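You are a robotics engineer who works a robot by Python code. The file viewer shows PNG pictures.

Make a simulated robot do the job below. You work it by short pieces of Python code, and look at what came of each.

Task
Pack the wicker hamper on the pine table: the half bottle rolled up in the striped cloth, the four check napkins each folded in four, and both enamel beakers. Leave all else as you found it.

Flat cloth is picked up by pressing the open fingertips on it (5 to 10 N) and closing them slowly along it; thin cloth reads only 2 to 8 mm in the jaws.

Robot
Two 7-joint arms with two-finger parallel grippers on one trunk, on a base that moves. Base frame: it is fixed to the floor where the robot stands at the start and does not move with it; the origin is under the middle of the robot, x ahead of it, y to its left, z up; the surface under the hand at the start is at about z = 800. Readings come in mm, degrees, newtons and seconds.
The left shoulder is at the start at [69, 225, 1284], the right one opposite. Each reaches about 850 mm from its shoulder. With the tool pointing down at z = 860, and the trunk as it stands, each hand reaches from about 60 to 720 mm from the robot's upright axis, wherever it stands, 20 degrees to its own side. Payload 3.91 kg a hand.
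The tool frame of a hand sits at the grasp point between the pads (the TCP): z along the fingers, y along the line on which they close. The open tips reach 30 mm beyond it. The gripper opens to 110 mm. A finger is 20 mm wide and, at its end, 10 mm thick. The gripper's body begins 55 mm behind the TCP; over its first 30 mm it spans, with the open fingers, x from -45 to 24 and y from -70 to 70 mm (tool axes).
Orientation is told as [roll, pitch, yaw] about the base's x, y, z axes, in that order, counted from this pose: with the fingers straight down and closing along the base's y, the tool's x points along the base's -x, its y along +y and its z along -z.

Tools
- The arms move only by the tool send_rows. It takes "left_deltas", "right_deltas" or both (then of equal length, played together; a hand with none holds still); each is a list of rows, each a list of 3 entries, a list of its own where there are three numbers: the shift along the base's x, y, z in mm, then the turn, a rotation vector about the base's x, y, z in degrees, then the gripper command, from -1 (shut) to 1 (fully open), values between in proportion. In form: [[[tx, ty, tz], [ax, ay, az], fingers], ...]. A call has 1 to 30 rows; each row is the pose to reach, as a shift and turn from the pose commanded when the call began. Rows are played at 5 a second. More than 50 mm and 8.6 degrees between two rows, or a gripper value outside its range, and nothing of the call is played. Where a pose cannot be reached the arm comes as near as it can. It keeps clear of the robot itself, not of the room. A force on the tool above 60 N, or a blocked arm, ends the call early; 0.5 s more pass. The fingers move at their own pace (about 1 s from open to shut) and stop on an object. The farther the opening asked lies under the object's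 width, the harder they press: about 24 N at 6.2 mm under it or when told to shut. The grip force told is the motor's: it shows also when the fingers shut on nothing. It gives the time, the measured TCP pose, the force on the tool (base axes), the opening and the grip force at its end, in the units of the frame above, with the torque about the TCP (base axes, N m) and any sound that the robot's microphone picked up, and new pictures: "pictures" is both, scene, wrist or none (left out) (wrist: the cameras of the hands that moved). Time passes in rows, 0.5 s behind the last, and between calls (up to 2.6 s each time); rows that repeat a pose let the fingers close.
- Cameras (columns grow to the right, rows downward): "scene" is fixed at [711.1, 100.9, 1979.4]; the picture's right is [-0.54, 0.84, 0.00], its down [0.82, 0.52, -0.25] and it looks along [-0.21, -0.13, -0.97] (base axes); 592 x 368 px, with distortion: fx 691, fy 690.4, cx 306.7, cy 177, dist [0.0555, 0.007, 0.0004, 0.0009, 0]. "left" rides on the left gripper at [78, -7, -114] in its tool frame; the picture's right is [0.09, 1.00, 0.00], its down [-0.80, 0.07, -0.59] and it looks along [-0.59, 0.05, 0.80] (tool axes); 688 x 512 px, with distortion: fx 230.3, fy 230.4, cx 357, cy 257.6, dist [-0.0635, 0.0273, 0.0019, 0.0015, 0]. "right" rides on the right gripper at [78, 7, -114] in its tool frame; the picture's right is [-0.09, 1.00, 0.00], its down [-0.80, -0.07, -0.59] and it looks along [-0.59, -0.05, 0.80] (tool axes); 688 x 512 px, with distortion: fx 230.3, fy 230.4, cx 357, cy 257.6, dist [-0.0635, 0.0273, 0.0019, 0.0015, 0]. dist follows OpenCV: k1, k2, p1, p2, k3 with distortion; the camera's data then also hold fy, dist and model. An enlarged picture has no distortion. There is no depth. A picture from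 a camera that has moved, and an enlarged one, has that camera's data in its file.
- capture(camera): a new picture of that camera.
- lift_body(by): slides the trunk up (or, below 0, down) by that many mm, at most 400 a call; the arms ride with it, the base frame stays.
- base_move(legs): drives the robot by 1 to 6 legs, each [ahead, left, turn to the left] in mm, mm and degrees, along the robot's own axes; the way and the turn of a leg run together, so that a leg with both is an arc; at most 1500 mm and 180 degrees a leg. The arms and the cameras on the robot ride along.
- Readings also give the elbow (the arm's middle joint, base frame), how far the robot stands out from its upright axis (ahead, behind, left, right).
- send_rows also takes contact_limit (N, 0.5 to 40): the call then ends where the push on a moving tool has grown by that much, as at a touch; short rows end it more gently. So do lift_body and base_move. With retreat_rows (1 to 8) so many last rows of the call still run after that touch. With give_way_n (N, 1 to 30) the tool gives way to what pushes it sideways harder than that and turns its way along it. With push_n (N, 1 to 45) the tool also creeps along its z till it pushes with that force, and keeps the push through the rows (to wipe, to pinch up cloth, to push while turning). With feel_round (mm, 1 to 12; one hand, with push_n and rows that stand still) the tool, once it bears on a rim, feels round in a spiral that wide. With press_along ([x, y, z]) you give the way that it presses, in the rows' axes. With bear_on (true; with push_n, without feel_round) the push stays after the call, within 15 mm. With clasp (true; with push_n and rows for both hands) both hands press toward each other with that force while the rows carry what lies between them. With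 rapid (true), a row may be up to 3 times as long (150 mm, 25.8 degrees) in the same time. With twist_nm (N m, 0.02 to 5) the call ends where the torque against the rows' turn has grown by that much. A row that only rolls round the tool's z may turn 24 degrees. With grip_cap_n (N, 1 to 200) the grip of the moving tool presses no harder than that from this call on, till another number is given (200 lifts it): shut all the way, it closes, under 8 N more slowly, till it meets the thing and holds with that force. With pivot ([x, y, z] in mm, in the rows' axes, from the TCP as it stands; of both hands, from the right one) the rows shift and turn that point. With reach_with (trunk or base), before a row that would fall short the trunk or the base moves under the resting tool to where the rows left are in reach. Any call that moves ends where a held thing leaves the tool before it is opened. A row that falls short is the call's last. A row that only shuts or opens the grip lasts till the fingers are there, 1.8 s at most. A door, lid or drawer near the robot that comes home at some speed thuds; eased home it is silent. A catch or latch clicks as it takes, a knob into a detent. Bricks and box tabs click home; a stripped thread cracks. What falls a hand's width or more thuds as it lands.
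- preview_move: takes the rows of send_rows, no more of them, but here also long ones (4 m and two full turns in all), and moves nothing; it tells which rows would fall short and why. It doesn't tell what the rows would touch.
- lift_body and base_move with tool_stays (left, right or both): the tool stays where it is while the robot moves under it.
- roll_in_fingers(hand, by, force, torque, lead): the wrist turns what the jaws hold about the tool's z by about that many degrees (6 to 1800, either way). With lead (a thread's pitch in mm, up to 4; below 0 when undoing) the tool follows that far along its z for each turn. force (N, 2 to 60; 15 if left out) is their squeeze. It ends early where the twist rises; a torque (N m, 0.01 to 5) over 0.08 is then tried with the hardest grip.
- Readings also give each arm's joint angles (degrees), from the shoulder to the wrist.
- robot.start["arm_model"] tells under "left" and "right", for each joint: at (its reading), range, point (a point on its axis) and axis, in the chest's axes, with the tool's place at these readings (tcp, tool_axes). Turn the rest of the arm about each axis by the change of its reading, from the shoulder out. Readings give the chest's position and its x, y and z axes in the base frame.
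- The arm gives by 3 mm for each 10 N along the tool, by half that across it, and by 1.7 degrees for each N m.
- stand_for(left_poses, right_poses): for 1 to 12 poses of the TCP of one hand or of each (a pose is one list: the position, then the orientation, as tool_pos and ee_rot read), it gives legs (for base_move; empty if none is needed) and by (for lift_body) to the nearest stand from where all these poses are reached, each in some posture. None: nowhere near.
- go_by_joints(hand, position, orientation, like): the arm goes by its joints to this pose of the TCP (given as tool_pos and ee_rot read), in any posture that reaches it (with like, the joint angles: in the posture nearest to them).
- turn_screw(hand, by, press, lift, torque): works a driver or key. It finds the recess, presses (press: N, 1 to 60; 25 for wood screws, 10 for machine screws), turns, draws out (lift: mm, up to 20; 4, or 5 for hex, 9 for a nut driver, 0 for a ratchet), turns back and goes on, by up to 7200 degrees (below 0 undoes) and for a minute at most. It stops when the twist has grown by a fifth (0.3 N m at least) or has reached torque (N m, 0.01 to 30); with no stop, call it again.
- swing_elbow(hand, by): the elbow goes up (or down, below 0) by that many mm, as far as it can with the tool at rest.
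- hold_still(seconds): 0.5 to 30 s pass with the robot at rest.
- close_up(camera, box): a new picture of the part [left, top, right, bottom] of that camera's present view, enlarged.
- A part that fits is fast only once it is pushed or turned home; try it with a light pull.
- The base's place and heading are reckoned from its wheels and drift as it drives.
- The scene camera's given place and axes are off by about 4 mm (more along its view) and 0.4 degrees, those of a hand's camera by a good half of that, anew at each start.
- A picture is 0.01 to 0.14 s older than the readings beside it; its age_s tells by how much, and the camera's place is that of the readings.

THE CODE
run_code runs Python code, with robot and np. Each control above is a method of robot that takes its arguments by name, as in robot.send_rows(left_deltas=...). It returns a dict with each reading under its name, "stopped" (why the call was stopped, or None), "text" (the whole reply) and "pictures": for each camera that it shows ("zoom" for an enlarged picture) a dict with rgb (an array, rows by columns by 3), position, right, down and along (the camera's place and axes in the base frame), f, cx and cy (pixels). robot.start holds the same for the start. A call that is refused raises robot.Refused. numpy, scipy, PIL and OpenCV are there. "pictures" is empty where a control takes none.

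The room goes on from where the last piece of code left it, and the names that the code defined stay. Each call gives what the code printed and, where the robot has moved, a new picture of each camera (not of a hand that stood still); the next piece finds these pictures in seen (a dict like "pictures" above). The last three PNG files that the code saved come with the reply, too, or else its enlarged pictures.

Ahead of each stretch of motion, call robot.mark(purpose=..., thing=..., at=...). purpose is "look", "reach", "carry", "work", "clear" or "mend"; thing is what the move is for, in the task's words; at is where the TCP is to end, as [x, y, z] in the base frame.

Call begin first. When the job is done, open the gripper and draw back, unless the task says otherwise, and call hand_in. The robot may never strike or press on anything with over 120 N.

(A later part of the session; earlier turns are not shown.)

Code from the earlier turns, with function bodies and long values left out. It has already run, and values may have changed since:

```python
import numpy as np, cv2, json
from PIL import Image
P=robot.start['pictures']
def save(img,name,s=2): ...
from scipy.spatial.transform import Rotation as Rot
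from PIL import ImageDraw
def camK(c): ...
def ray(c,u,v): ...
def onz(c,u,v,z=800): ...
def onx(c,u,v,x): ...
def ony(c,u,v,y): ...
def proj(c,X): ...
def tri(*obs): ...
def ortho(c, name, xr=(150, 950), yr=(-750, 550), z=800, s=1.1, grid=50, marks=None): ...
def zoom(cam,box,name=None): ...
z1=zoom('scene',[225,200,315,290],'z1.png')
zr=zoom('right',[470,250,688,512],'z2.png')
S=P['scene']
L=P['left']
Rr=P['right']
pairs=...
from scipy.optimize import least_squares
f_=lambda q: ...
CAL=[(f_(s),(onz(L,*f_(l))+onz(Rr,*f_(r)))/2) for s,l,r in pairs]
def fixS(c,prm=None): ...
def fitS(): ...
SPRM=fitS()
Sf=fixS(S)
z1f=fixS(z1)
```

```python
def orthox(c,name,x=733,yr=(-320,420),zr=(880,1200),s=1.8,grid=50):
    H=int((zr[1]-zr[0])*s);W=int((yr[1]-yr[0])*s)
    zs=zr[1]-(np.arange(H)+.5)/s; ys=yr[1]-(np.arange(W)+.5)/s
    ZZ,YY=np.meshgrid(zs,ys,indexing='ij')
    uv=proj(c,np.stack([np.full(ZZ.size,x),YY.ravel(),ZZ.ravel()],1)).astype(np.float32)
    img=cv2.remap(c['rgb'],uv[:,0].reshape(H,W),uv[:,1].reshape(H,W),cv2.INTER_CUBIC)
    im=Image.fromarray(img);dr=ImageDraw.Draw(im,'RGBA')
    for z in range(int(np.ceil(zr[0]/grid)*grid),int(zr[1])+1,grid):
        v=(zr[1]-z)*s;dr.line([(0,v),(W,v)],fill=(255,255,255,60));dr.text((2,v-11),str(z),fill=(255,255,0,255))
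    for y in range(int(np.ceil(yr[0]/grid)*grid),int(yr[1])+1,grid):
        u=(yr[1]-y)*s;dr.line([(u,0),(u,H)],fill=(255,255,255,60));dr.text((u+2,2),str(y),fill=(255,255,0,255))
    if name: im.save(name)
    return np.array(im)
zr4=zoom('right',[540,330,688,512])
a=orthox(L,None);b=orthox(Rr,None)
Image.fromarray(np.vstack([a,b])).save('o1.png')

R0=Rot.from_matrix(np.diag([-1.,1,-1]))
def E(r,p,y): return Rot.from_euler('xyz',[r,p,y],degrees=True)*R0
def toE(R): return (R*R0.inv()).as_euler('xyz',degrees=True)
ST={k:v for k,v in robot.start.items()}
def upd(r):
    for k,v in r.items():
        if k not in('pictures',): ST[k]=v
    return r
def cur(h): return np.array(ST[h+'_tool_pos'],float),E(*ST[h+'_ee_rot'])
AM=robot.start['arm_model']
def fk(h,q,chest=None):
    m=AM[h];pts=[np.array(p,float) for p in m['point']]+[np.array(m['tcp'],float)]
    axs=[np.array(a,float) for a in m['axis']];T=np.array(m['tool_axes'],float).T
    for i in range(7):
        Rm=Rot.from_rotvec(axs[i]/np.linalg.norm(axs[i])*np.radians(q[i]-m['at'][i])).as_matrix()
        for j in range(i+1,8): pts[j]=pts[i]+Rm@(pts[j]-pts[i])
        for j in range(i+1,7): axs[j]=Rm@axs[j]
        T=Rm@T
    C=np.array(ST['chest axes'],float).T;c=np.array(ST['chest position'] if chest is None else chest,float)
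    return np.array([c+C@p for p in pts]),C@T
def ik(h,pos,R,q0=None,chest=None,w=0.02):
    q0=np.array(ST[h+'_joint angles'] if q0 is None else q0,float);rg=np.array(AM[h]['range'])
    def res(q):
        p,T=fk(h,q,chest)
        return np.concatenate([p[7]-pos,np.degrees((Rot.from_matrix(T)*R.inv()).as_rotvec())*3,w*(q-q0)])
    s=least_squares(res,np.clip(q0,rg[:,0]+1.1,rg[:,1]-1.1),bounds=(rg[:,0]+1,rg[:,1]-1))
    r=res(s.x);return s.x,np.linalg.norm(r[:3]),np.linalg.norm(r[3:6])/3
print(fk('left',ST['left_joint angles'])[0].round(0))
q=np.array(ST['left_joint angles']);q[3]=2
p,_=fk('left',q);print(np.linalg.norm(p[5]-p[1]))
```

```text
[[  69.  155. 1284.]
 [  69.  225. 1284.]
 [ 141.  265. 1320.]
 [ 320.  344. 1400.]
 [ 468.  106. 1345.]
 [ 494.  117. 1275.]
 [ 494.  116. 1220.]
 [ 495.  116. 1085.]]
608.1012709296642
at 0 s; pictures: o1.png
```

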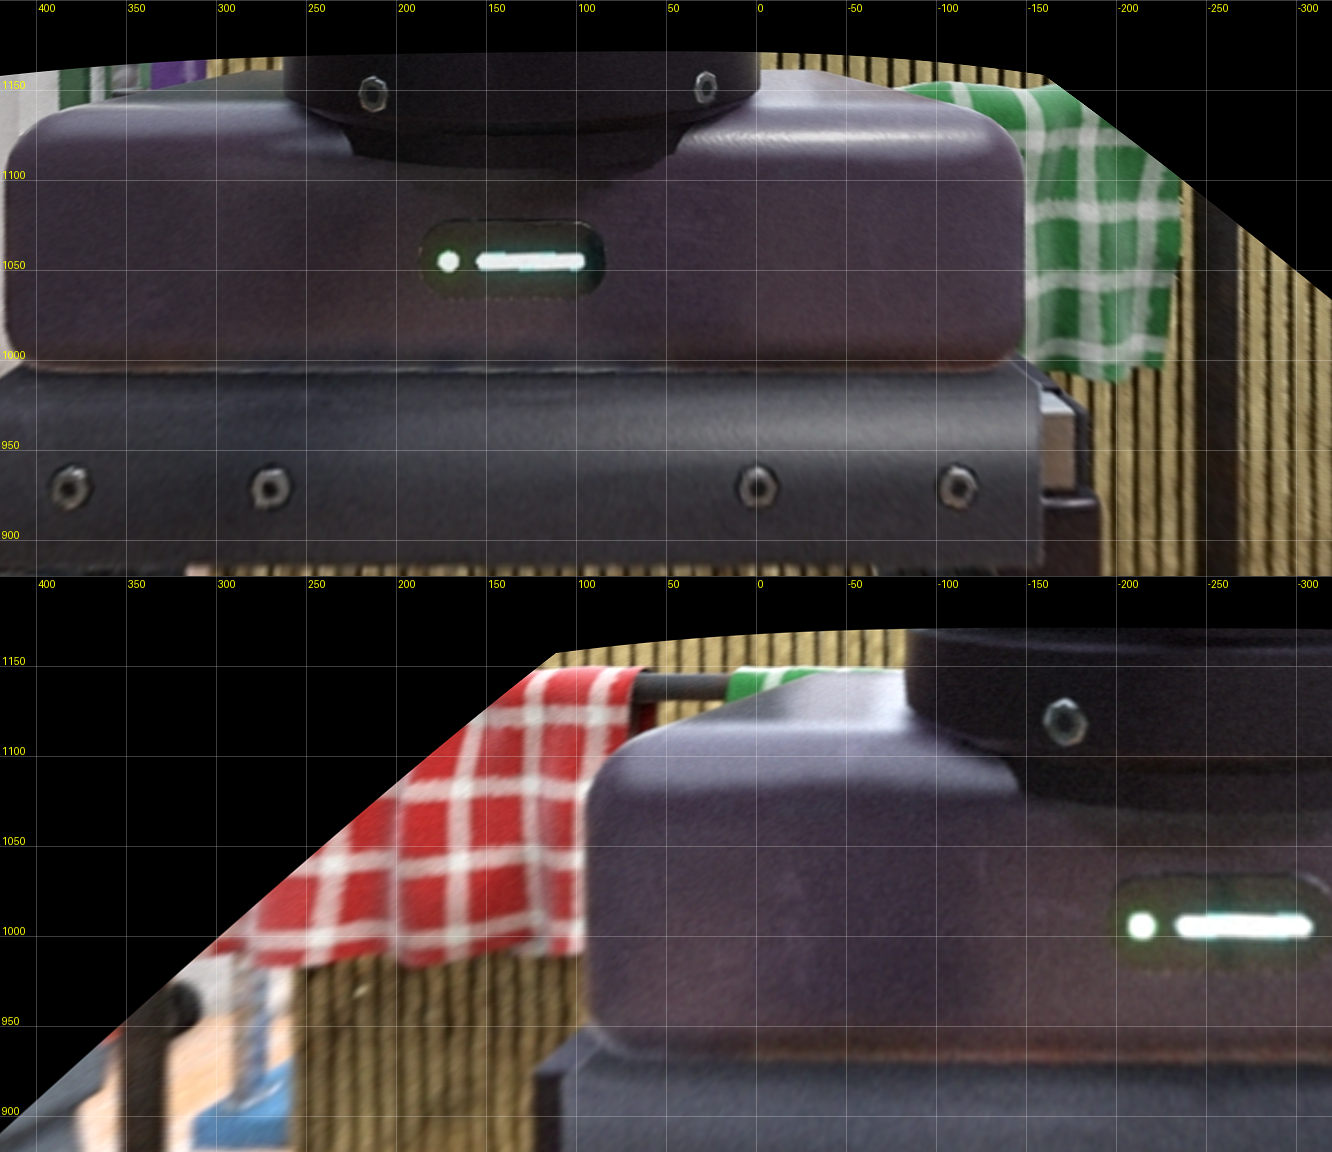

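```python
from scipy.ndimage import gaussian_filter1d
from scipy.spatial.transform import Slerp
GR={'left':1.0,'right':1.0}
def g_of(mm): return float(np.clip(mm/55.-1,-1,1))
def plan(wps,v=42,w=7.5,blend=25,gs=0.35,start=None,ease=2.0):
    """wps: {hand:[(pos,R,grip or None),...]} same count. returns {hand:[(pos,R,g)]}"""
    hs=list(wps);W={}
    for h in hs:
        p0,Rc=cur(h) if start is None else start[h][:2]
        Lst=[(np.array(p0,float),Rc,GR[h] if start is None else start[h][2])]
        for p,R,g in wps[h]:
            Lst.append((Lst[-1][0] if p is None else np.array(p,float),Lst[-1][1] if R is None else R,Lst[-1][2] if g is None else g))
        W[h]=Lst
    n=len(W[hs[0]]);seg=[]
    for i in range(n-1):
        seg.append(max(1e-3,max(max(np.linalg.norm(W[h][i+1][0]-W[h][i][0])/v,np.degrees((W[h][i+1][1]*W[h][i][1].inv()).magnitude())/w,abs(W[h][i+1][2]-W[h][i][2])/gs) for h in hs)))
    t=np.concatenate([[0],np.cumsum(seg)]);T=t[-1]
    M=600;ts=np.linspace(0,T,M)
    N=max(1,int(np.ceil(T+ease*0.75)))
    # speed profile with soft ends
    u=np.linspace(0,N,2001);sp=np.minimum(1,np.minimum(u+.15,N-u+.15)/max(ease*0.75,1e-3));cs=np.concatenate([[0],np.cumsum((sp[1:]+sp[:-1])/2)]);cs*=T/cs[-1]
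    tt=np.interp(np.arange(1,N+1),u,cs)
    out={}
    for h in hs:
        Pp=np.array([x[0] for x in W[h]]);Gg=np.array([x[2] for x in W[h]])
        Pd=np.stack([np.interp(ts,t,Pp[:,k]) for k in range(3)],1)
        Q=Slerp(t,Rot.concatenate([x[1] for x in W[h]]))(np.clip(ts,0,T)).as_quat()
        for i in range(1,M):
            if Q[i]@Q[i-1]<0:Q[i]*=-1
        A=np.hstack([Pd,Q])
        if blend>0 and n>2:
            sg=min(blend/v/T*M,M/8);pad=int(min(M-1,4*sg+1))
            B=np.vstack([2*A[0]-A[pad:0:-1],A,2*A[-1]-A[-2:-pad-2:-1]])
            A=gaussian_filter1d(B,sg,axis=0)[pad:pad+M]
        Ai=np.stack([np.interp(tt,ts,A[:,k]) for k in range(7)],1)
        out[h]=[(Ai[i,:3],Rot.from_quat(Ai[i,3:]),float(np.interp(tt[i],t,Gg))) for i in range(N)]
        out[h][-1]=W[h][-1]
    return out
def torows(seq,p0,Rc):
    return [[[float(x) for x in (p-p0)],[float(x) for x in np.degrees((R*Rc.inv()).as_rotvec())],float(np.clip(g,-1,1))] for p,R,g in seq]
def prev(pl):
    kw={}
    for h in pl:
        s=pl[h]
        if len(s)>30: s=[s[int(round(i))] for i in np.linspace(0,len(s)-1,30)]
        kw[h+'_deltas']=torows(s,*cur(h))
    r=robot.preview_move(**kw);print(r['text']);return r
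def show(r=None):
    for h in('left','right'):
        print(h[0].upper(),ST[h+'_tool_pos'],ST[h+'_ee_rot'],'F',ST[h+'_force'],'op',ST[h+'_opening'],'gf',ST[h+'_gripper_force'],'q',[int(round(x)) for x in ST[h+'_joint angles']])
    print('t',ST['time_s'],'chest',ST['chest position'],'base',ST['robot x, y, heading'])
def extra(r):
    for ln in r['text'].split('\n'):
        k=ln.split(':')[0]
        if k not in robot.start and ln.strip(): print('  >>',ln)
def run(pl,quiet=False,**kw):
    hs=list(pl);N=len(pl[hs[0]]);base={h:cur(h) for h in hs}
    nch=int(np.ceil(N/30));sz=int(np.ceil(N/nch))
    for i in range(0,N,sz):
        a={h+'_deltas':torows(pl[h][i:i+sz],*base[h]) for h in hs}
        r=upd(robot.send_rows(**a,**kw))
        for h in hs:
            base[h]=pl[h][i:i+sz][-1][:2];GR[h]=pl[h][i:i+sz][-1][2]
        extra(r)
        if r['stopped']:
            print('STOPPED',r['stopped']);break
    if not quiet: show()
    return r
def go(wps,v=42,w=7.5,blend=25,gs=0.35,**kw): return run(plan(wps,v,w,blend,gs),**kw)
def simq(pl,h,chest=None,q=None,every=3):
    q=np.array(ST[h+'_joint angles']) if q is None else q
    for i,(p,R,g) in enumerate(pl[h]):
        q,ep,er=ik(h,p,R,q,chest)
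        if i%every==0 or i==len(pl[h])-1: print(i,p.round(0),q.round(0),round(ep,1),round(er,1),'elbow',fk(h,q,chest)[0][3].round(0))
    return q
B0=np.array([614,-48,888.])
for psi in(-55,-70):
    Rg=E(0,-70,psi);dh=np.array([np.cos(np.radians(psi)),np.sin(np.radians(psi)),0])
    pre=B0-dh*110+[0,0,35]
    pl=plan({'left':[(pre,Rg,1),(B0-dh*8,Rg,1)]})
    print(psi,len(pl['left']));prev(pl);simq(pl,'left')
```

```text
-55 16
every row is in reach
0 [ 500.  112. 1078.] [ 116.   27. -114.   97.  -74.   20.  157.] 0.0 0.0 elbow [ 320.  347. 1396.]
3 [ 513.   94. 1039.] [ 111.   36. -116.  108.  -56.    0.  148.] 0.0 0.0 elbow [ 308.  388. 1368.]
6 [526.  76. 999.] [ 103.   44. -122.  112.  -31.  -15.  125.] 0.0 0.0 elbow [ 294.  420. 1327.]
9 [539.  58. 959.] [  91.   46. -128.  107.    2.  -14.   96.] 0.0 0.0 elbow [ 290.  429. 1278.]
12 [560.  30. 919.] [  78.   38. -129.   90.   26.   -1.   80.] 0.0 0.0 elbow [ 308.  396. 1220.]
15 [609. -41. 888.] [  70.   21. -124.   69.   24.    1.   85.] 0.0 0.0 elbow [ 335.  319. 1179.]
-70 17
every row is in reach
0 [ 501.  113. 1078.] [ 116.   27. -114.   97.  -74.   20.  156.] 0.0 0.0 elbow [ 320.  347. 1396.]
3 [ 518.   99. 1042.] [ 111.   37. -116.  105.  -56.    5.  143.] 0.0 0.0 elbow [ 306.  391. 1367.]
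6 [ 536.   86. 1006.] [ 104.   45. -120.  108.  -33.   -3.  120.] 0.0 0.0 elbow [ 290.  424. 1328.]
9 [554.  72. 969.] [  93.   47. -124.  101.   -7.    2.   95.] 0.0 0.0 elbow [ 286.  433. 1284.]
12 [572.  58. 932.] [  80.   41. -124.   84.   14.   20.   79.] 0.0 0.0 elbow [ 300.  411. 1231.]
15 [606. -25. 894.] [  69.   24. -119.   63.   19.   24.   79.] 0.0 0.0 elbow [ 330.  329. 1176.]
16 [611. -40. 888.] [  68.   20. -118.   59.   18.   24.   79.] 0.0 0.0 elbow [ 333.  312. 1168.]
at 0 s; pictures: scene
```

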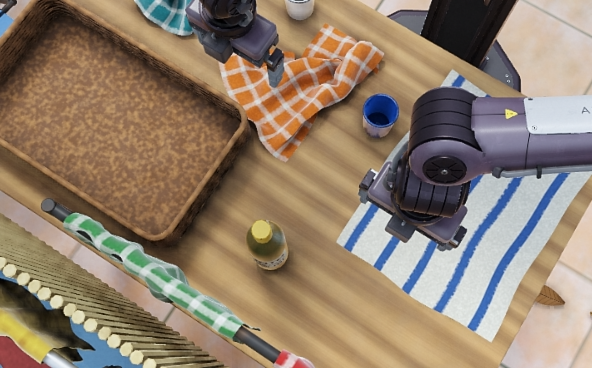

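```python
psi=-60
Rg=E(0,-70,psi);dh=np.array([np.cos(np.radians(psi)),np.sin(np.radians(psi)),0])
pre=B0-dh*105+[0,0,25]
robot.mark(purpose='reach',thing='half bottle',at=list(map(float,B0-dh*8)))
r=go({'left':[(pre,Rg,1)]})
```

```text
>> left joints allow a turn about the tool's z of: [260.0, -180.0]
L [560.6, 43.4, 913.2] [0.1, -69.8, -60.2] F [1.1, 1.2, -0.3] op 110.0 gf 0.0 q [74, 41, -123, 87, 22, 10, 75]
R [425.6, -201.8, 1090.2] [0.0, 0.0, 0.0] F [-0.3, 0.4, 0.2] op 110.0 gf 0.1 q [-42, 140, 44, 120, -64, 25, 161]
t 3.8 chest [3.4, -1.3, 1285.2] base [-0.3, -0.2, -0.0]
at 4 s; pictures: scene, left
```

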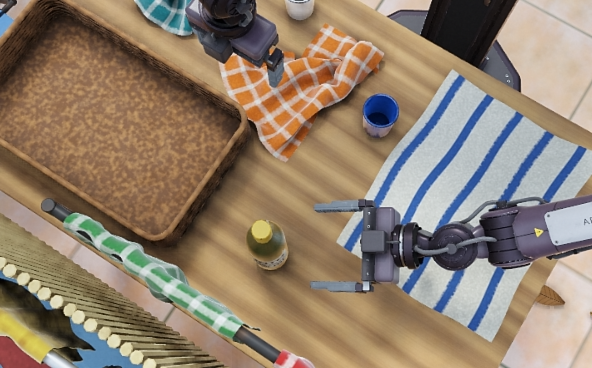

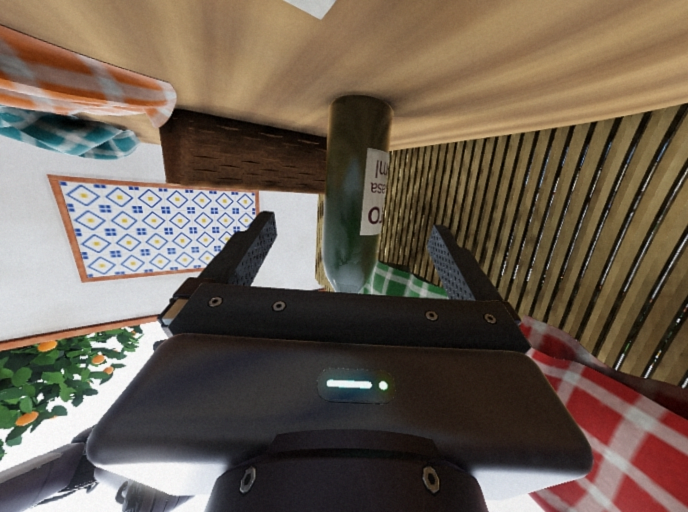

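```python
Lc=seen['left'];Sc=fixS(seen['scene'])
def plane_view(c,name,o,ex,ey,ur,vr,s=3,grid=20):
    W=int((ur[1]-ur[0])*s);H=int((vr[1]-vr[0])*s)
    us=ur[0]+(np.arange(W)+.5)/s;vs=vr[1]-(np.arange(H)+.5)/s
    VV,UU=np.meshgrid(vs,us,indexing='ij')
    X=np.array(o,float)+UU.ravel()[:,None]*np.array(ex)+VV.ravel()[:,None]*np.array(ey)
    uv=proj(c,X).astype(np.float32)
    img=cv2.remap(c['rgb'],uv[:,0].reshape(H,W),uv[:,1].reshape(H,W),cv2.INTER_CUBIC)
    im=Image.fromarray(img);dr=ImageDraw.Draw(im,'RGBA')
    for z in range(int(np.ceil(vr[0]/grid)*grid),int(vr[1])+1,grid):
        v=(vr[1]-z)*s;dr.line([(0,v),(W,v)],fill=(255,255,255,60));dr.text((2,v-11),str(z),fill=(255,255,0,255))
    for y in range(int(np.ceil(ur[0]/grid)*grid),int(ur[1])+1,grid):
        u=(y-ur[0])*s;dr.line([(u,0),(u,H)],fill=(255,255,255,60));dr.text((u+2,2),str(y),fill=(255,255,0,255))
    if name: im.save(name)
    return np.array(im)
ex=np.array([dh[1],-dh[0],0])
plane_view(Lc,'o1.png',[614,-48,800],ex,[0,0,1],(-100,100),(-20,260))
zc=fixS(zoom('scene',[320,50,592,360]))
ortho(Sc,'o2.png',xr=(100,600),yr=(-50,400),s=2);
print(ex)
```

```text
[-0.8660254 -0.5        0.       ]
at 4 s; pictures: o1.png, o2.png
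```

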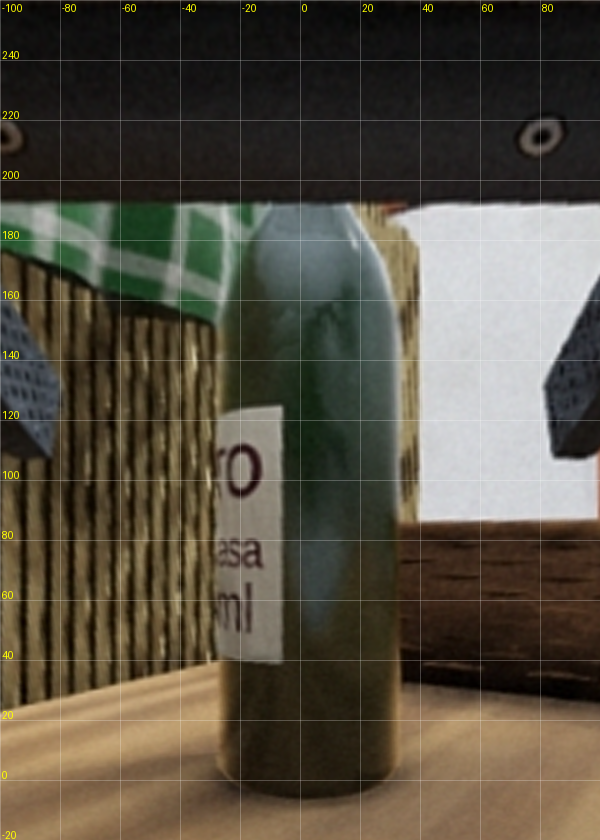

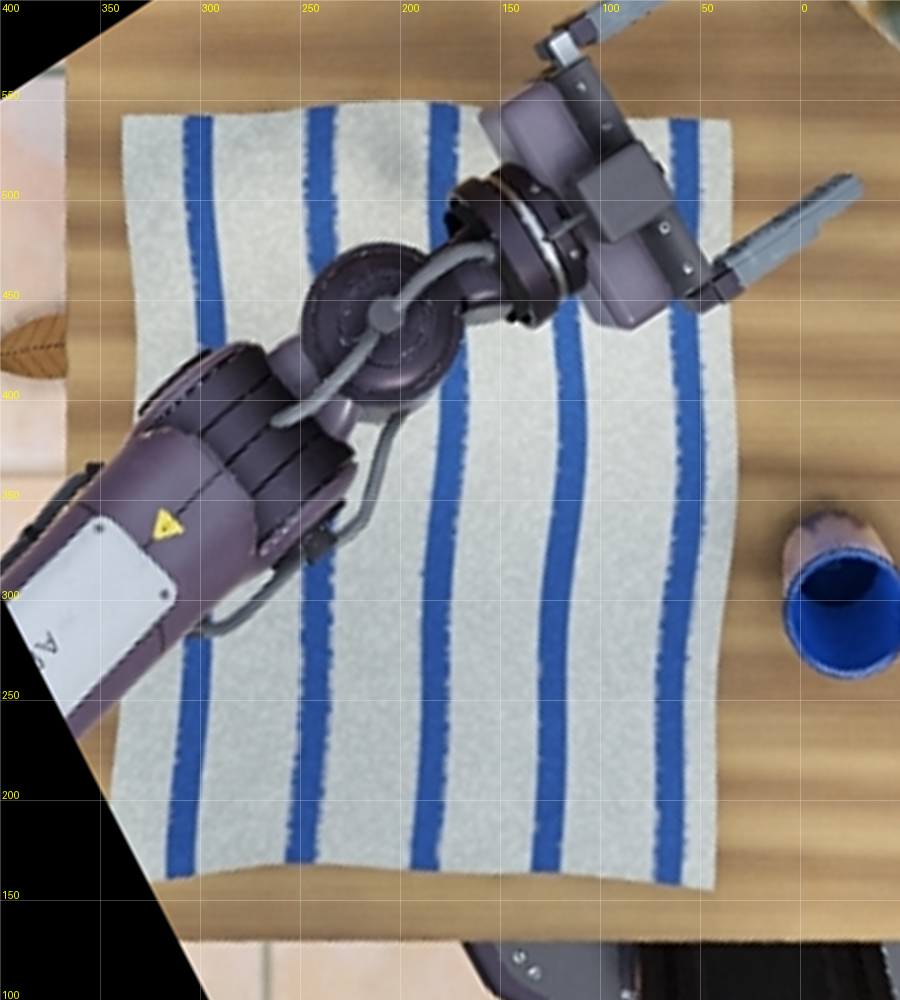

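```python
B0=np.array([612,-49,893.])
pg=B0-dh*7
pl=plan({'left':[(pg,Rg,g_of(95))]},v=30)
pl['left']+= [(pg,Rg,g_of(70)),(pg,Rg,g_of(58)),(pg,Rg,-1)]
r=run(pl)
Rf=E(0,20,-90)
pl=plan({'left':[(pg+[-10,15,45],Rg,-1),([420,190,945],E(0,0,-85),-1),([328,215,865],Rf,-1)]},v=38,w=7)
prev(pl);simq(pl,'left');
```

```text
>> left_mean force: [1.76, 0.53, 0.8]
  >> right_mean force: [-0.71, -0.38, 0.01]
  >> left joints allow a turn about the tool's z of: [270.0, -180.0]
L [608.6, -42.3, 893.4] [-0.7, -70.4, -59.4] F [2.3, -1.1, 0.0] op 59.8 gf 24.2 q [68, 24, -118, 69, 20, 9, 80]
R [425.8, -202.0, 1090.1] [0.1, 0.0, 0.0] F [-0.8, -0.4, 0.2] op 110.0 gf 0.0 q [-41, 140, 45, 120, -64, 26, 161]
t 6.8 chest [4.2, -2.0, 1284.6] base [-0.3, -0.2, -0.0]
every row is in reach
0 [605. -37. 907.] [  70.   25. -118.   72.   19.    8.   80.] 0.0 0.0 elbow [ 329.  338. 1182.]
3 [565.  13. 939.] [  86.   36. -124.   91.    3.    5.   79.] 0.0 0.0 elbow [ 320.  390. 1255.]
6 [516.  72. 941.] [ 100.   40. -131.  102.  -17.    5.   78.] 0.0 0.0 elbow [ 307.  408. 1313.]
9 [468. 131. 943.] [ 111.   39. -137.  109.  -35.    6.   78.] 0.0 0.0 elbow [ 301.  403. 1358.]
12 [416. 187. 938.] [ 117.   33. -141.  115.  -49.    6.   79.] 0.0 0.0 elbow [ 307.  379. 1386.]
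15 [340. 212. 875.] [ 106.   19. -145.  119.  -57.   -7.   91.] 0.0 0.0 elbow [ 350.  313. 1349.]
16 [328. 215. 865.] [ 104.   17. -145.  118.  -58.   -9.   94.] 0.0 0.0 elbow [ 356.  300. 1338.]
at 7 s; pictures: scene, left
```

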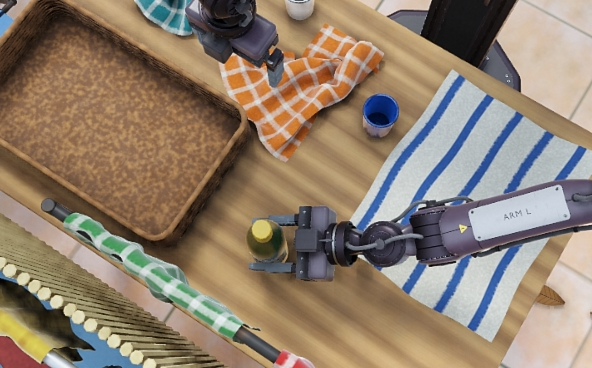

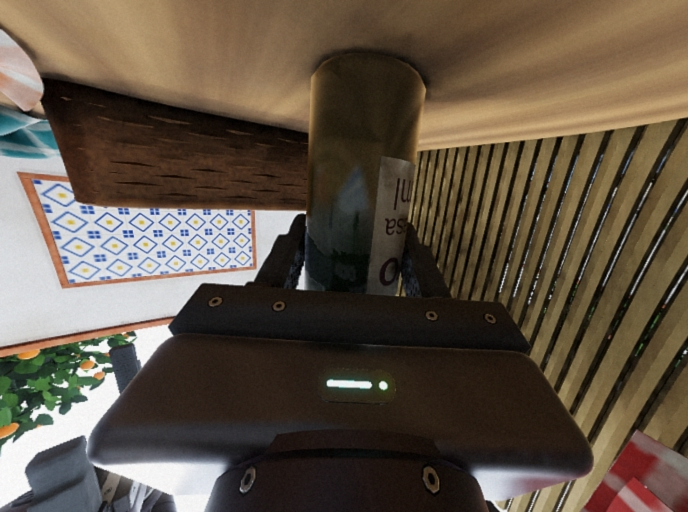

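```python
robot.mark(purpose='carry',thing='half bottle',at=[328,215,839])
r=run(pl)
Sc=fixS(seen['scene']);Lc=seen['left']
ortho(Sc,'o1.png',xr=(100,600),yr=(-50,400),s=2,z=858);
```

```text
>> left joints allow a turn about the tool's z of: [260.0, -80.0]
L [327.8, 215.0, 865.3] [0.1, 19.9, -90.2] F [2.0, -0.5, -6.2] op 59.8 gf 23.1 q [93, 28, -132, 117, -73, -16, 88]
R [425.9, -201.4, 1090.0] [0.0, 0.0, 0.0] F [1.4, -0.8, -2.0] op 110.0 gf 0.0 q [-41, 140, 45, 120, -64, 26, 161]
t 10.7 chest [3.8, -1.0, 1284.2] base [-0.3, -0.2, -0.0]
at 11 s; pictures: scene, left, o1.png
```

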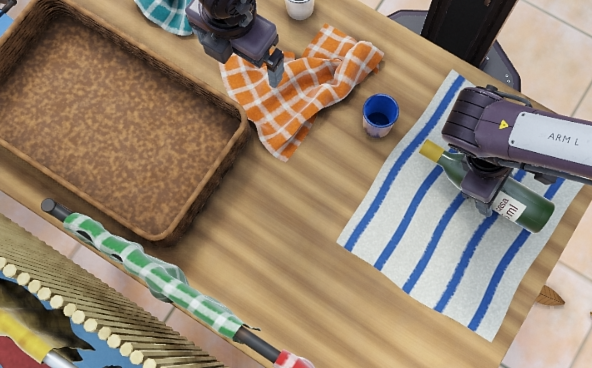

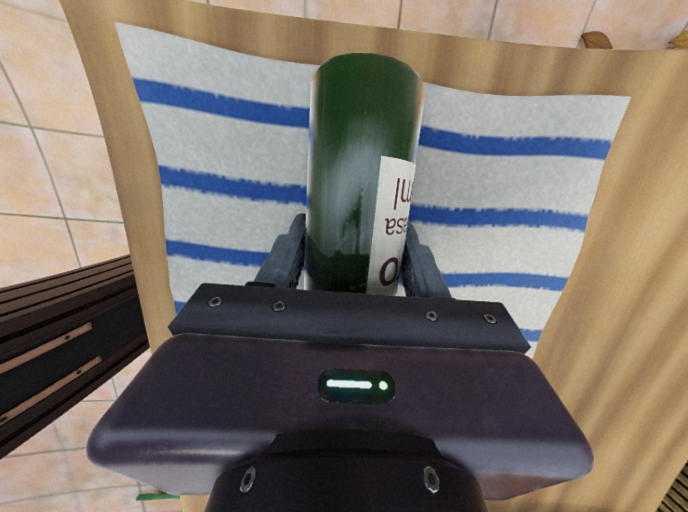

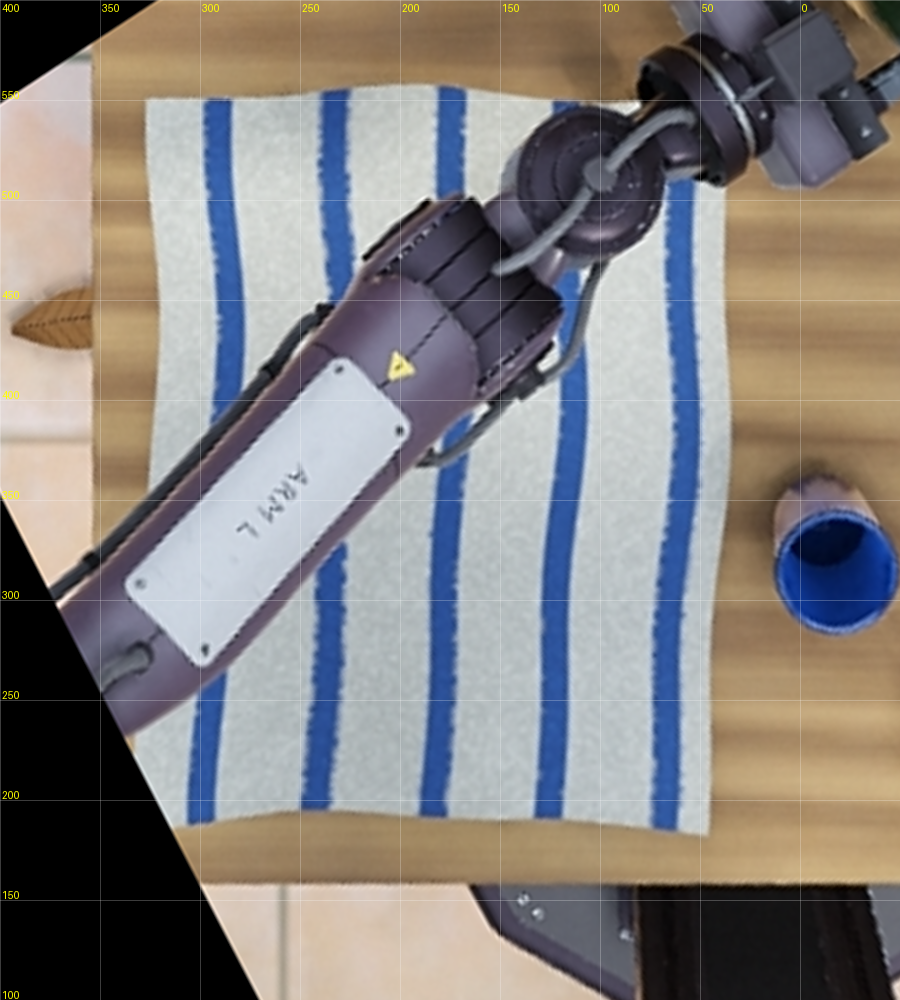

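```python
def cap(cam):
    c=robot.capture(camera=cam)['pictures'][cam]
    return fixS(c) if cam=='scene' else c
def zs(box,name=None): return fixS(zoom('scene',box,name))
Sc=cap('scene');Lc=cap('left')
ortho(Sc,'o1.png',xr=(150,500),yr=(0,400),s=2,z=858);
ortho(Lc,'o2.png',xr=(100,600),yr=(100,400),s=2,z=800);
for h,y,yaws in(('left',295,(0,-30,-90,-180)),('right',90,(0,30,90,180))):
    for yw in yaws:
        for x in(180,372):
            q,ep,er=ik(h,np.array([x,y,830.]),E(0,0,yw))
            print(h,yw,x,q.round(0),round(ep,1),round(er,1),fk(h,q)[0][3].round(0))
```

```text
left 0 180 [  84.   87. -142.  134.  -41.  -36.  121.] 0.0 0.0 [  98.  524. 1265.]
left 0 372 [  87.   60. -125.  108.  -54.  -13.  134.] 0.0 0.0 [ 231.  479. 1263.]
left -30 180 [  85.   87. -143.  134.  -41.  -36.   91.] 0.0 0.0 [  98.  524. 1265.]
left -30 372 [  90.   59. -129.  108.  -52.  -12.  105.] 0.0 0.0 [ 236.  476. 1270.]
left -90 180 [  86.   86. -145.  134.  -41.  -36.   31.] 0.0 0.0 [  99.  524. 1266.]
left -90 372 [  97.   55. -139.  109.  -47.   -9.   48.] 0.0 0.0 [ 251.  465. 1290.]
left -180 180 [  88.   86. -146.  134.  -41.  -36.  -59.] 0.0 0.0 [ 100.  524. 1266.]
left -180 372 [ 101.   52. -146.  109.  -43.   -8.  -40.] 0.0 0.0 [ 262.  456. 1304.]
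right 0 180 [-65. 146.  31. 143. -15.  -9. 171.] 191.2 30.8 [ 308. -383. 1377.]
right 0 372 [-65. 146.  37. 128. -18.  -4. 170.] 183.8 29.4 [ 308. -382. 1378.]
right 30 180 [-65. 146.  33. 143. -16.  -9. 144.] 191.7 30.3 [ 308. -383. 1377.]
right 30 372 [-65. 146.  37. 128. -18.  -4. 140.] 183.8 29.4 [ 308. -382. 1378.]
right 90 180 [-65. 146.  33. 143. -16.  -9.  84.] 191.7 30.3 [ 308. -383. 1377.]
right 90 372 [-65. 146.  37. 128. -18.  -4.  80.] 183.8 29.4 [ 308. -382. 1378.]
right 180 180 [-65. 146.  33. 143. -16.  -9.  -6.] 191.7 30.3 [ 308. -383. 1377.]
right 180 372 [-65. 146.  37. 128. -18.  -4. -10.] 183.8 29.4 [ 308. -382. 1378.]
at 11 s; pictures: o1.png, o2.png
```

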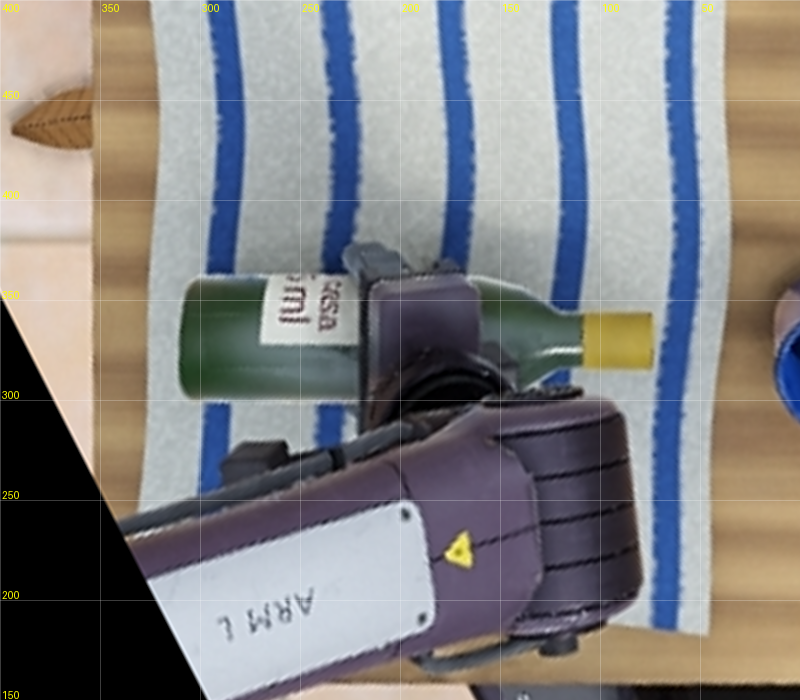

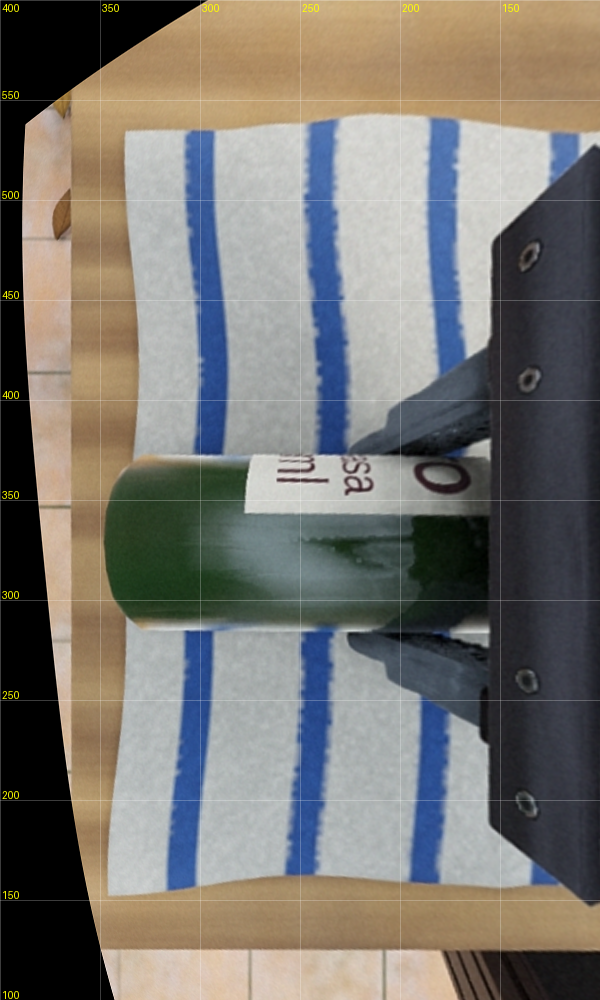

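```python
pd=np.array([326,213,838.5])
pl=plan({'left':[(pd,Rf,-1)]},v=8)
pl['left']+=[(pd,Rf,-1)]
r=run(pl)
robot.mark(purpose='clear',thing='half bottle',at=[326,213,900])
p,Rc=cur('left')
r=run({'left':[(p,Rc,g_of(58)),(p,Rc,g_of(64)),(p,Rc,g_of(72))]})
pl=plan({'right':[([230,60,950],E(0,0,0),g_of(40)),([180,90,830],E(0,0,0),g_of(40))]})
prev(pl)
QR=np.array([100,50,-130,110,-50,0,130.])
for pos in([230,40,1000],[180,90,830],[372,90,860]):
    q,ep,er=ik('right',np.array(pos,float),E(0,0,0),QR);print(pos,q.round(0),ep,er,fk('right',q)[0][3].round(0))
```

```text
>> left joints allow a turn about the tool's z of: [260.0, -90.0]
L [326.1, 213.3, 838.0] [-0.3, 20.3, -89.9] F [1.8, 1.6, -5.5] op 59.8 gf 23.7 q [89, 26, -132, 113, -71, -18, 88]
R [426.0, -201.8, 1090.1] [0.0, 0.0, 0.0] F [1.4, -0.7, -2.0] op 110.0 gf 0.0 q [-41, 140, 45, 120, -64, 26, 161]
t 11.9 chest [3.8, -1.4, 1284.1] base [-0.3, -0.2, -0.0]
  >> left_mean force: [0.36, 1.09, -3.24]
  >> right_mean force: [1.04, -0.63, -1.88]
  >> left joints allow a turn about the tool's z of: [260.0, -90.0]
L [326.0, 213.2, 838.3] [0.2, 20.3, -89.7] F [0.3, 0.4, -2.5] op 71.8 gf 0.2 q [89, 26, -132, 113, -71, -19, 88]
R [425.6, -201.8, 1090.0] [0.0, 0.0, 0.0] F [0.8, -0.6, -1.8] op 110.0 gf 0.0 q [-41, 140, 45, 119, -64, 26, 161]
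t 13.5 chest [3.3, -1.5, 1284.1] base [-0.3, -0.2, -0.0]
right hand would fall short: row 3, 4, 5, 6, 7, 8, 9, 10, 11, 12, 13, 14 (row 3: joint 1, 7 at its end (1 is at the shoulder); short by 5.0 mm and 0.0 degrees; another posture of the arm reaches the last pose; with reach_with the robot looks for a place from which the rows are in reach)
[230, 40, 1000] [ 69.  22. -83. 123. -83.  -9. 171.] 36.0408969982589 24.67158805425963 [ 337. -318. 1185.]
[180, 90, 830] [ 32.   7. -86. 101. -83. -57. 171.] 15.193166376659038 9.65577393944023 [ 231. -240. 1031.]
[372, 90, 860] [ 70.  -3. -98.  78. -79. -18. 171.] 0.015366798449561864 0.012273687179648975 [ 349. -189. 1180.]
at 14 s; pictures: scene, left
```

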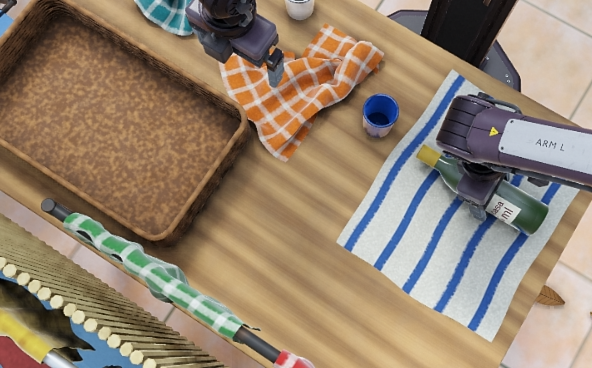

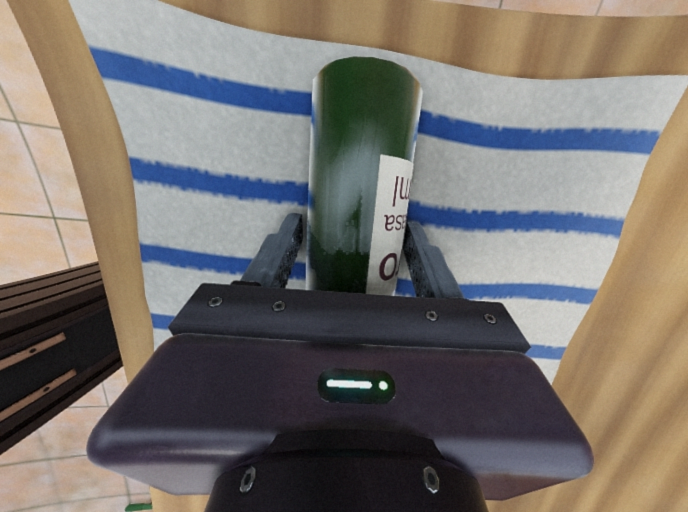

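```python
import time
def _rod(a,t):
    K=np.array([[0,-a[2],a[1]],[a[2],0,-a[0]],[-a[1],a[0],0]]);return np.eye(3)+np.sin(t)*K+(1-np.cos(t))*K@K
MD={h:dict(P=np.array(AM[h]['point']+[AM[h]['tcp']],float),A=np.array([np.array(a)/np.linalg.norm(a) for a in AM[h]['axis']]),T=np.array(AM[h]['tool_axes'],float).T,at=np.array(AM[h]['at']),rg=np.array(AM[h]['range'])) for h in AM}
def fkc(h,q):
    m=MD[h];Pp=m['P'].copy();A=m['A'].copy();T=m['T'].copy();d=np.radians(q-m['at'])
    for i in range(7):
        Rm=_rod(A[i],d[i]);Pp[i+1:]=Pp[i]+(Pp[i+1:]-Pp[i])@Rm.T;A[i+1:]=A[i+1:]@Rm.T;T=Rm@T
    return Pp,A,T
def ik2(h,pos,R,q0,chest=None,it=60,mid=0.15):
    m=MD[h];rg=m['rg'];C=np.array(ST['chest axes'],float).T;c=np.array(ST['chest position'] if chest is None else chest,float)
    pt=C.T@(np.array(pos,float)-c);Rt=C.T@R.as_matrix();q=np.clip(np.array(q0,float),rg[:,0]+2,rg[:,1]-2)
    for k in range(it):
        Pp,A,T=fkc(h,q);e=np.concatenate([pt-Pp[7],Rot.from_matrix(Rt@T.T).as_rotvec()*200])
        J=np.vstack([np.cross(A,Pp[7]-Pp[:7]).T,A.T*200])*np.pi/180
        u=(q-rg.mean(1))/(rg[:,1]-rg[:,0])*2
        w=1/(1+ 0.02/(1.001-u**2)**2);Jw=J*w
        Ji=Jw.T@np.linalg.inv(J@Jw.T+0.02*np.eye(6))
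        dq=Ji@e
        if k<it-12: dq+=(np.eye(7)-Ji@J)@(-mid*30*u**5)
        q=np.clip(q+dq*min(1,15/np.abs(dq).max()),rg[:,0]+1,rg[:,1]-1)
    Pp,A,T=fkc(h,q)
    ep=np.linalg.norm(pt-Pp[7]);er=np.degrees(Rot.from_matrix(Rt@T.T).magnitude())
    return q,ep,er,float(np.min(np.minimum(q-rg[:,0],rg[:,1]-q))),c+C@Pp[3]
def chk(h,pos,R,chest=None,q0=None,pr=True):
    q,ep,er,mg,el=ik2(h,pos,R,[85,40,-115,100,-55,0,40] if q0 is None else q0,chest)
    if pr: print(h[0],np.round(pos),np.round(toE(R)),q.round(0),'err',round(ep,1),round(er,1),'margin',round(mg),'elbow',el.round(0))
    return q
for by,dz in((0,0),(0,100),(120,0),(190,0)):
    ch=np.array([3.5,-1.5+by,1284+dz]);print('base y',by,'dz',dz)
    for yw in(0,90,180):
        chk('right',[178,90,830],E(0,0,yw),ch)
    chk('right',[400,90,860],Rot.from_euler('y',35,degrees=True)*E(0,0,0),ch)
    chk('right',[400,90,860],Rot.from_euler('y',35,degrees=True)*E(0,0,90),ch)
    chk('right',[400,90,860],Rot.from_euler('y',35,degrees=True)*E(0,0,180),ch)
    chk('left',[178,295,830],E(0,0,0),ch);chk('left',[400,295,860],E(0,35,0),ch)
```

```text
base y 0 dz 0
r [178  90 830] [0. 0. 0.] [ -10.    2.  -57.  105.  -42. -101.   98.] err 0.0 0.0 margin 14 elbow [  29. -219.  986.]
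r [178  90 830] [ 0.  0. 90.] [  68.  -13. -115.  100.  -74.  -25.  115.] err 0.0 0.0 margin 10 elbow [ 333. -140. 1168.]
r [178  90 830] [  0.   0. 180.] [  69.  -13. -116.  100.  -73.  -24.   25.] err 0.0 0.0 margin 10 elbow [ 334. -139. 1171.]
r [400  90 860] [ 0. 35.  0.] [  85.  -22. -145.   46.  -50.   65.  171.] err 21.9 2.7 margin 1 elbow [ 341. -101. 1246.]
r [400  90 860] [35.  0. 90.] [  87.  -22. -146.   48.  -45.   66.   85.] err 17.9 2.4 margin 1 elbow [ 342. -102. 1252.]
r [400  90 860] [  0. -35. 180.] [  87.  -22. -146.   48.  -45.   66.   -5.] err 17.9 2.4 margin 1 elbow [ 342. -102. 1252.]
l [178 295 830] [0. 0. 0.] [ 41.  88. -99. 134. -42. -37. 119.] err 0.0 0.0 margin 10 elbow [  86.  524. 1260.]
l [400 295 860] [ 0. 35.  0.] [  88.   31. -132.   70.  -78.   34.  123.] err 0.0 0.0 margin 6 elbow [ 334.  366. 1262.]
base y 0 dz 100
r [178  90 830] [0. 0. 0.] [  8.   5. -70.  86. -53. -79. 123.] err 0.0 0.0 margin 28 elbow [ 116. -233. 1087.]
r [178  90 830] [ 0.  0. 90.] [  39.   -2. -103.   82.  -70.  -49.   81.] err 0.0 0.0 margin 14 elbow [ 253. -193. 1148.]
r [178  90 830] [  0.   0. 180.] [  42.   -4. -107.   82.  -69.  -46.   -6.] err 0.0 0.0 margin 15 elbow [ 265. -186. 1159.]
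r [400  90 860] [ 0. 35.  0.] [  67.  -22. -146.   26.  -46.   64.  168.] err 21.3 12.6 margin 1 elbow [ 315. -102. 1261.]
r [400  90 860] [35.  0. 90.] [  65.  -22. -146.   22.  -56.   64.   70.] err 39.7 11.9 margin 1 elbow [ 310. -102. 1253.]
r [400  90 860] [  0. -35. 180.] [  71.  -21. -146.   36.  -42.   61.   -6.] err 21.5 9.7 margin 1 elbow [ 326. -109. 1278.]
l [178 295 830] [0. 0. 0.] [ 28.  74. -96. 115. -27. -37. 109.] err 0.0 0.0 margin 29 elbow [ 113.  509. 1294.]
l [400 295 860] [ 0. 35.  0.] [  69.   21. -128.   44.  -77.   32.  113.] err 0.0 0.0 margin 7 elbow [ 333.  317. 1272.]
base y 120 dz 0
r [178  90 830] [0. 0. 0.] [ 24.  25. -77. 118. -83. -61. 171.] err 34.0 12.7 margin 1 elbow [ 187. -216. 1031.]
r [178  90 830] [ 0.  0. 90.] [  70.    9. -120.  120.  -71.  -34.  111.] err 0.0 0.0 margin 13 elbow [ 346. -134. 1171.]
r [178  90 830] [  0.   0. 180.] [  71.    8. -121.  120.  -70.  -33.   22.] err 0.0 0.0 margin 14 elbow [ 349. -130. 1176.]
r [400  90 860] [ 0. 35.  0.] [  83.   -1. -124.   59.  -76.   41.  147.] err 0.0 0.0 margin 8 elbow [ 365.  -81. 1235.]
r [400  90 860] [35.  0. 90.] [  84.   -2. -127.   60.  -72.   44.   60.] err 0.0 0.0 margin 12 elbow [ 366.  -79. 1243.]
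r [400  90 860] [  0. -35. 180.] [  85.   -2. -127.   61.  -72.   44.  -30.] err 0.0 0.0 margin 12 elbow [ 366.  -79. 1244.]
l [178 295 830] [0. 0. 0.] [ 36.  58. -89. 133. -71. -51. 155.] err 0.0 0.0 margin 11 elbow [ 173.  589. 1142.]
l [400 295 860] [ 0. 35.  0.] [  86.   19. -127.   72.  -76.   36.  137.] err 0.0 0.0 margin 8 elbow [ 356.  430. 1253.]
base y 190 dz 0
r [178  90 830] [0. 0. 0.] [ 34.  39. -86. 126. -83. -54. 171.] err 9.1 3.5 margin 1 elbow [ 208. -209. 1081.]
r [178  90 830] [ 0.  0. 90.] [  64.   29. -117.  128.  -71.  -42.   97.] err 0.0 0.0 margin 13 elbow [ 309. -165. 1158.]
r [178  90 830] [  0.   0. 180.] [  65.   28. -119.  128.  -70.  -42.    8.] err 0.0 0.0 margin 14 elbow [ 313. -162. 1162.]
r [400  90 860] [ 0. 35.  0.] [  84.   10. -124.   67.  -75.   38.  144.] err 0.0 0.0 margin 9 elbow [ 366.  -69. 1244.]
r [400  90 860] [35.  0. 90.] [  86.    9. -127.   68.  -73.   40.   55.] err 0.0 0.0 margin 11 elbow [ 367.  -67. 1251.]
r [400  90 860] [  0. -35. 180.] [  86.    9. -127.   68.  -72.   40.  -35.] err 0.0 0.0 margin 12 elbow [ 367.  -66. 1251.]
l [178 295 830] [0. 0. 0.] [ 35.  40. -87. 127. -83. -53. 171.] err 7.7 3.0 margin 1 elbow [ 208.  593. 1085.]
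l [400 295 860] [ 0. 35.  0.] [  85.   10. -124.   68.  -75.   37.  143.] err 0.0 0.0 margin 9 elbow [ 365.  453. 1245.]
at 14 s; pictures: none, as the robot has not moved
```

```python
def tilt(R,rx=0,ry=0): return Rot.from_euler('xy',[rx,ry],degrees=True)*R
qa=np.array(ST['right_joint angles'])
for pos,R in(([230,60,960],tilt(E(0,0,90),20)),([215,75,920],tilt(E(0,0,90),12)),([250,40,985],tilt(E(0,0,90),25))):
    qb=chk('right',pos,R,q0=[75,0,-115,105,-70,-20,110])
    for s in np.linspace(0,1,9):
        p,T=fk('right',qa+(qb-qa)*s);print('   ',p[7].round(0),'z',T[:,2].round(2),'elbow',p[3].round(0))
for p,R in(([185,90,830],E(0,0,90)),([295,90,935],tilt(E(0,0,90),12,0)),([400,90,875],tilt(E(0,0,90),12,18))): chk('right',p,R,q0=[75,0,-115,105,-70,-20,110])
for p,R in(([189,295,830],E(0,0,-90)),([295,295,935],E(0,0,-90)),([400,295,875],tilt(E(0,0,-90),0,18))): chk('left',p,R,q0=ST['left_joint angles'])
```

```text
r [230  60 960] [  0. -20.  90.] [  85.   15. -103.  129.  -62.  -21.  109.] err 0.0 0.0 margin 15 elbow [ 363. -282. 1252.]
    [ 422. -200. 1092.] z [ 0. -0. -1.] elbow [ 238. -407. 1454.]
    [ 429. -304. 1098.] z [ 0.12  0.04 -0.99] elbow [ 162. -468. 1435.]
    [ 412. -346. 1069.] z [ 0.19  0.15 -0.97] elbow [ 106. -508. 1378.]
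    [ 401. -313. 1023.] z [ 0.22  0.31 -0.92] elbow [  88. -525. 1298.]
    [ 398. -220.  993.] z [ 0.19  0.49 -0.85] elbow [ 113. -515. 1220.]
    [382. -98. 992.] z [ 0.11  0.62 -0.78] elbow [ 174. -482. 1169.]
    [ 336.    9. 1004.] z [-0.01  0.64 -0.77] elbow [ 251. -428. 1158.]
    [271.  67. 997.] z [-0.07  0.54 -0.84] elbow [ 321. -359. 1189.]
    [230.  60. 960.] z [-0.    0.34 -0.94] elbow [ 363. -282. 1252.]
r [215  75 920] [  0. -12.  90.] [  84.    2. -109.  120.  -66.  -20.  115.] err 0.0 0.0 margin 18 elbow [ 367. -214. 1245.]
    [ 422. -200. 1092.] z [ 0. -0. -1.] elbow [ 238. -407. 1454.]
    [ 430. -312. 1095.] z [ 0.12  0.05 -0.99] elbow [ 159. -473. 1429.]
    [ 410. -353. 1055.] z [ 0.17  0.18 -0.97] elbow [ 103. -514. 1361.]
    [ 398. -309. 1000.] z [ 0.18  0.37 -0.91] elbow [  90. -524. 1272.]
    [ 393. -198.  966.] z [ 0.12  0.55 -0.83] elbow [ 124. -505. 1189.]
    [370. -62. 967.] z [-0.01  0.65 -0.76] elbow [ 194. -457. 1139.]
    [311.  49. 979.] z [-0.14  0.62 -0.77] elbow [ 274. -387. 1135.]
    [242.  97. 965.] z [-0.17  0.45 -0.88] elbow [ 339. -303. 1176.]
    [215.  75. 920.] z [-0.    0.21 -0.98] elbow [ 367. -214. 1245.]
r [250  40 985] [  0. -25.  90.] [ 84.  27. -99. 134. -60. -19. 100.] err 0.0 0.0 margin 10 elbow [ 344. -342. 1250.]
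    [ 422. -200. 1092.] z [ 0. -0. -1.] elbow [ 238. -407. 1454.]
    [ 428. -299. 1100.] z [ 0.12  0.02 -0.99] elbow [ 165. -463. 1441.]
    [ 412. -342. 1078.] z [ 0.19  0.12 -0.97] elbow [ 109. -503. 1392.]
    [ 400. -321. 1039.] z [ 0.23  0.27 -0.94] elbow [  86. -523. 1322.]
    [ 397. -243. 1010.] z [ 0.23  0.44 -0.87] elbow [ 102. -522. 1250.]
    [ 386. -136. 1005.] z [ 0.17  0.57 -0.8 ] elbow [ 152. -500. 1197.]
    [ 352.  -34. 1013.] z [ 0.07  0.63 -0.78] elbow [ 223. -460. 1177.]
    [ 297.   31. 1012.] z [-0.01  0.58 -0.82] elbow [ 293. -406. 1197.]
    [250.  40. 985.] z [-0.    0.42 -0.91] elbow [ 344. -342. 1250.]
r [185  90 830] [ 0.  0. 90.] [  68.  -12. -115.  100.  -74.  -24.  113.] err 0.0 0.0 margin 10 elbow [ 335. -143. 1170.]
r [295  90 935] [  0. -12.  90.] [  88.    5. -106.  110.  -64.  -11.  103.] err 0.0 0.0 margin 20 elbow [ 369. -231. 1266.]
r [400  90 875] [ 18. -11.  86.] [  79.    1. -107.   71.  -64.   16.   74.] err 0.0 0.0 margin 20 elbow [ 363. -209. 1223.]
l [189 295 830] [  0.   0. -90.] [  47.   87. -103.  133.  -45.  -36.   31.] err 0.0 0.0 margin 11 elbow [  92.  524. 1257.]
l [295 295 935] [  0.   0. -90.] [  86.   81. -107.  133.  -75.  -15.   50.] err 0.0 0.0 margin 9 elbow [ 134.  519. 1274.]
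l [400 295 875] [-18.   0. -90.] [  89.   49. -119.   92.  -74.   11.   41.] err 0.0 0.0 margin 10 elbow [ 279.  440. 1271.]
at 14 s; pictures: none, as the robot has not moved
```

```python
robot.mark(purpose='reach',thing='striped cloth',at=[189,295,830])
r=go({'left':[([326,213,880],tilt(E(0,0,-90),14),g_of(76)),([315,222,915],tilt(E(0,0,-90),8),g_of(76)),([215,285,895],E(0,0,-90),g_of(32)),([189,295,850],E(0,0,-90),g_of(30))]},blend=14,quiet=True)
robot.mark(purpose='reach',thing='striped cloth',at=[185,90,830])
Rt=tilt(E(0,0,90),20)
qb=chk('right',[230,60,960],Rt,q0=[75,0,-115,105,-70,-20,110])
r=upd(robot.go_by_joints(hand='right',position=[230,60,960],orientation=[float(x) for x in toE(Rt)],like=[float(x) for x in qb]));extra(r);show()
pl=plan({'right':[([185,90,850],E(0,0,90),g_of(30))]},v=35);prev(pl)
```

```text
>> left joints allow a turn about the tool's z of: [200.0, -140.0]
r [230  60 960] [  0. -20.  90.] [  84.   15. -103.  129.  -62.  -21.  108.] err 0.0 0.0 margin 15 elbow [ 361. -283. 1252.]
Traceback (most recent call last):
  File "code16", line 7, in <module>
    r=upd(robot.go_by_joints(hand='right',position=[230,60,960],orientation=[float(x) for x in toE(Rt)],like=[float(x) for x in qb]));extra(r);show()
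          ~~~~~~~~~~~~~~~~~~^^^^^^^^^^^^^^^^^^^^^^^^^^^^^^^^^^^^^^^^^^^^^^^^^^^^^^^^^^^^^^^^^^^^^^^^^^^^^^^^^^^^^^^^^^^^^^^^^^^^^^^^
Refused: it found no way there; nothing moved
at 16 s; pictures: scene, left
```

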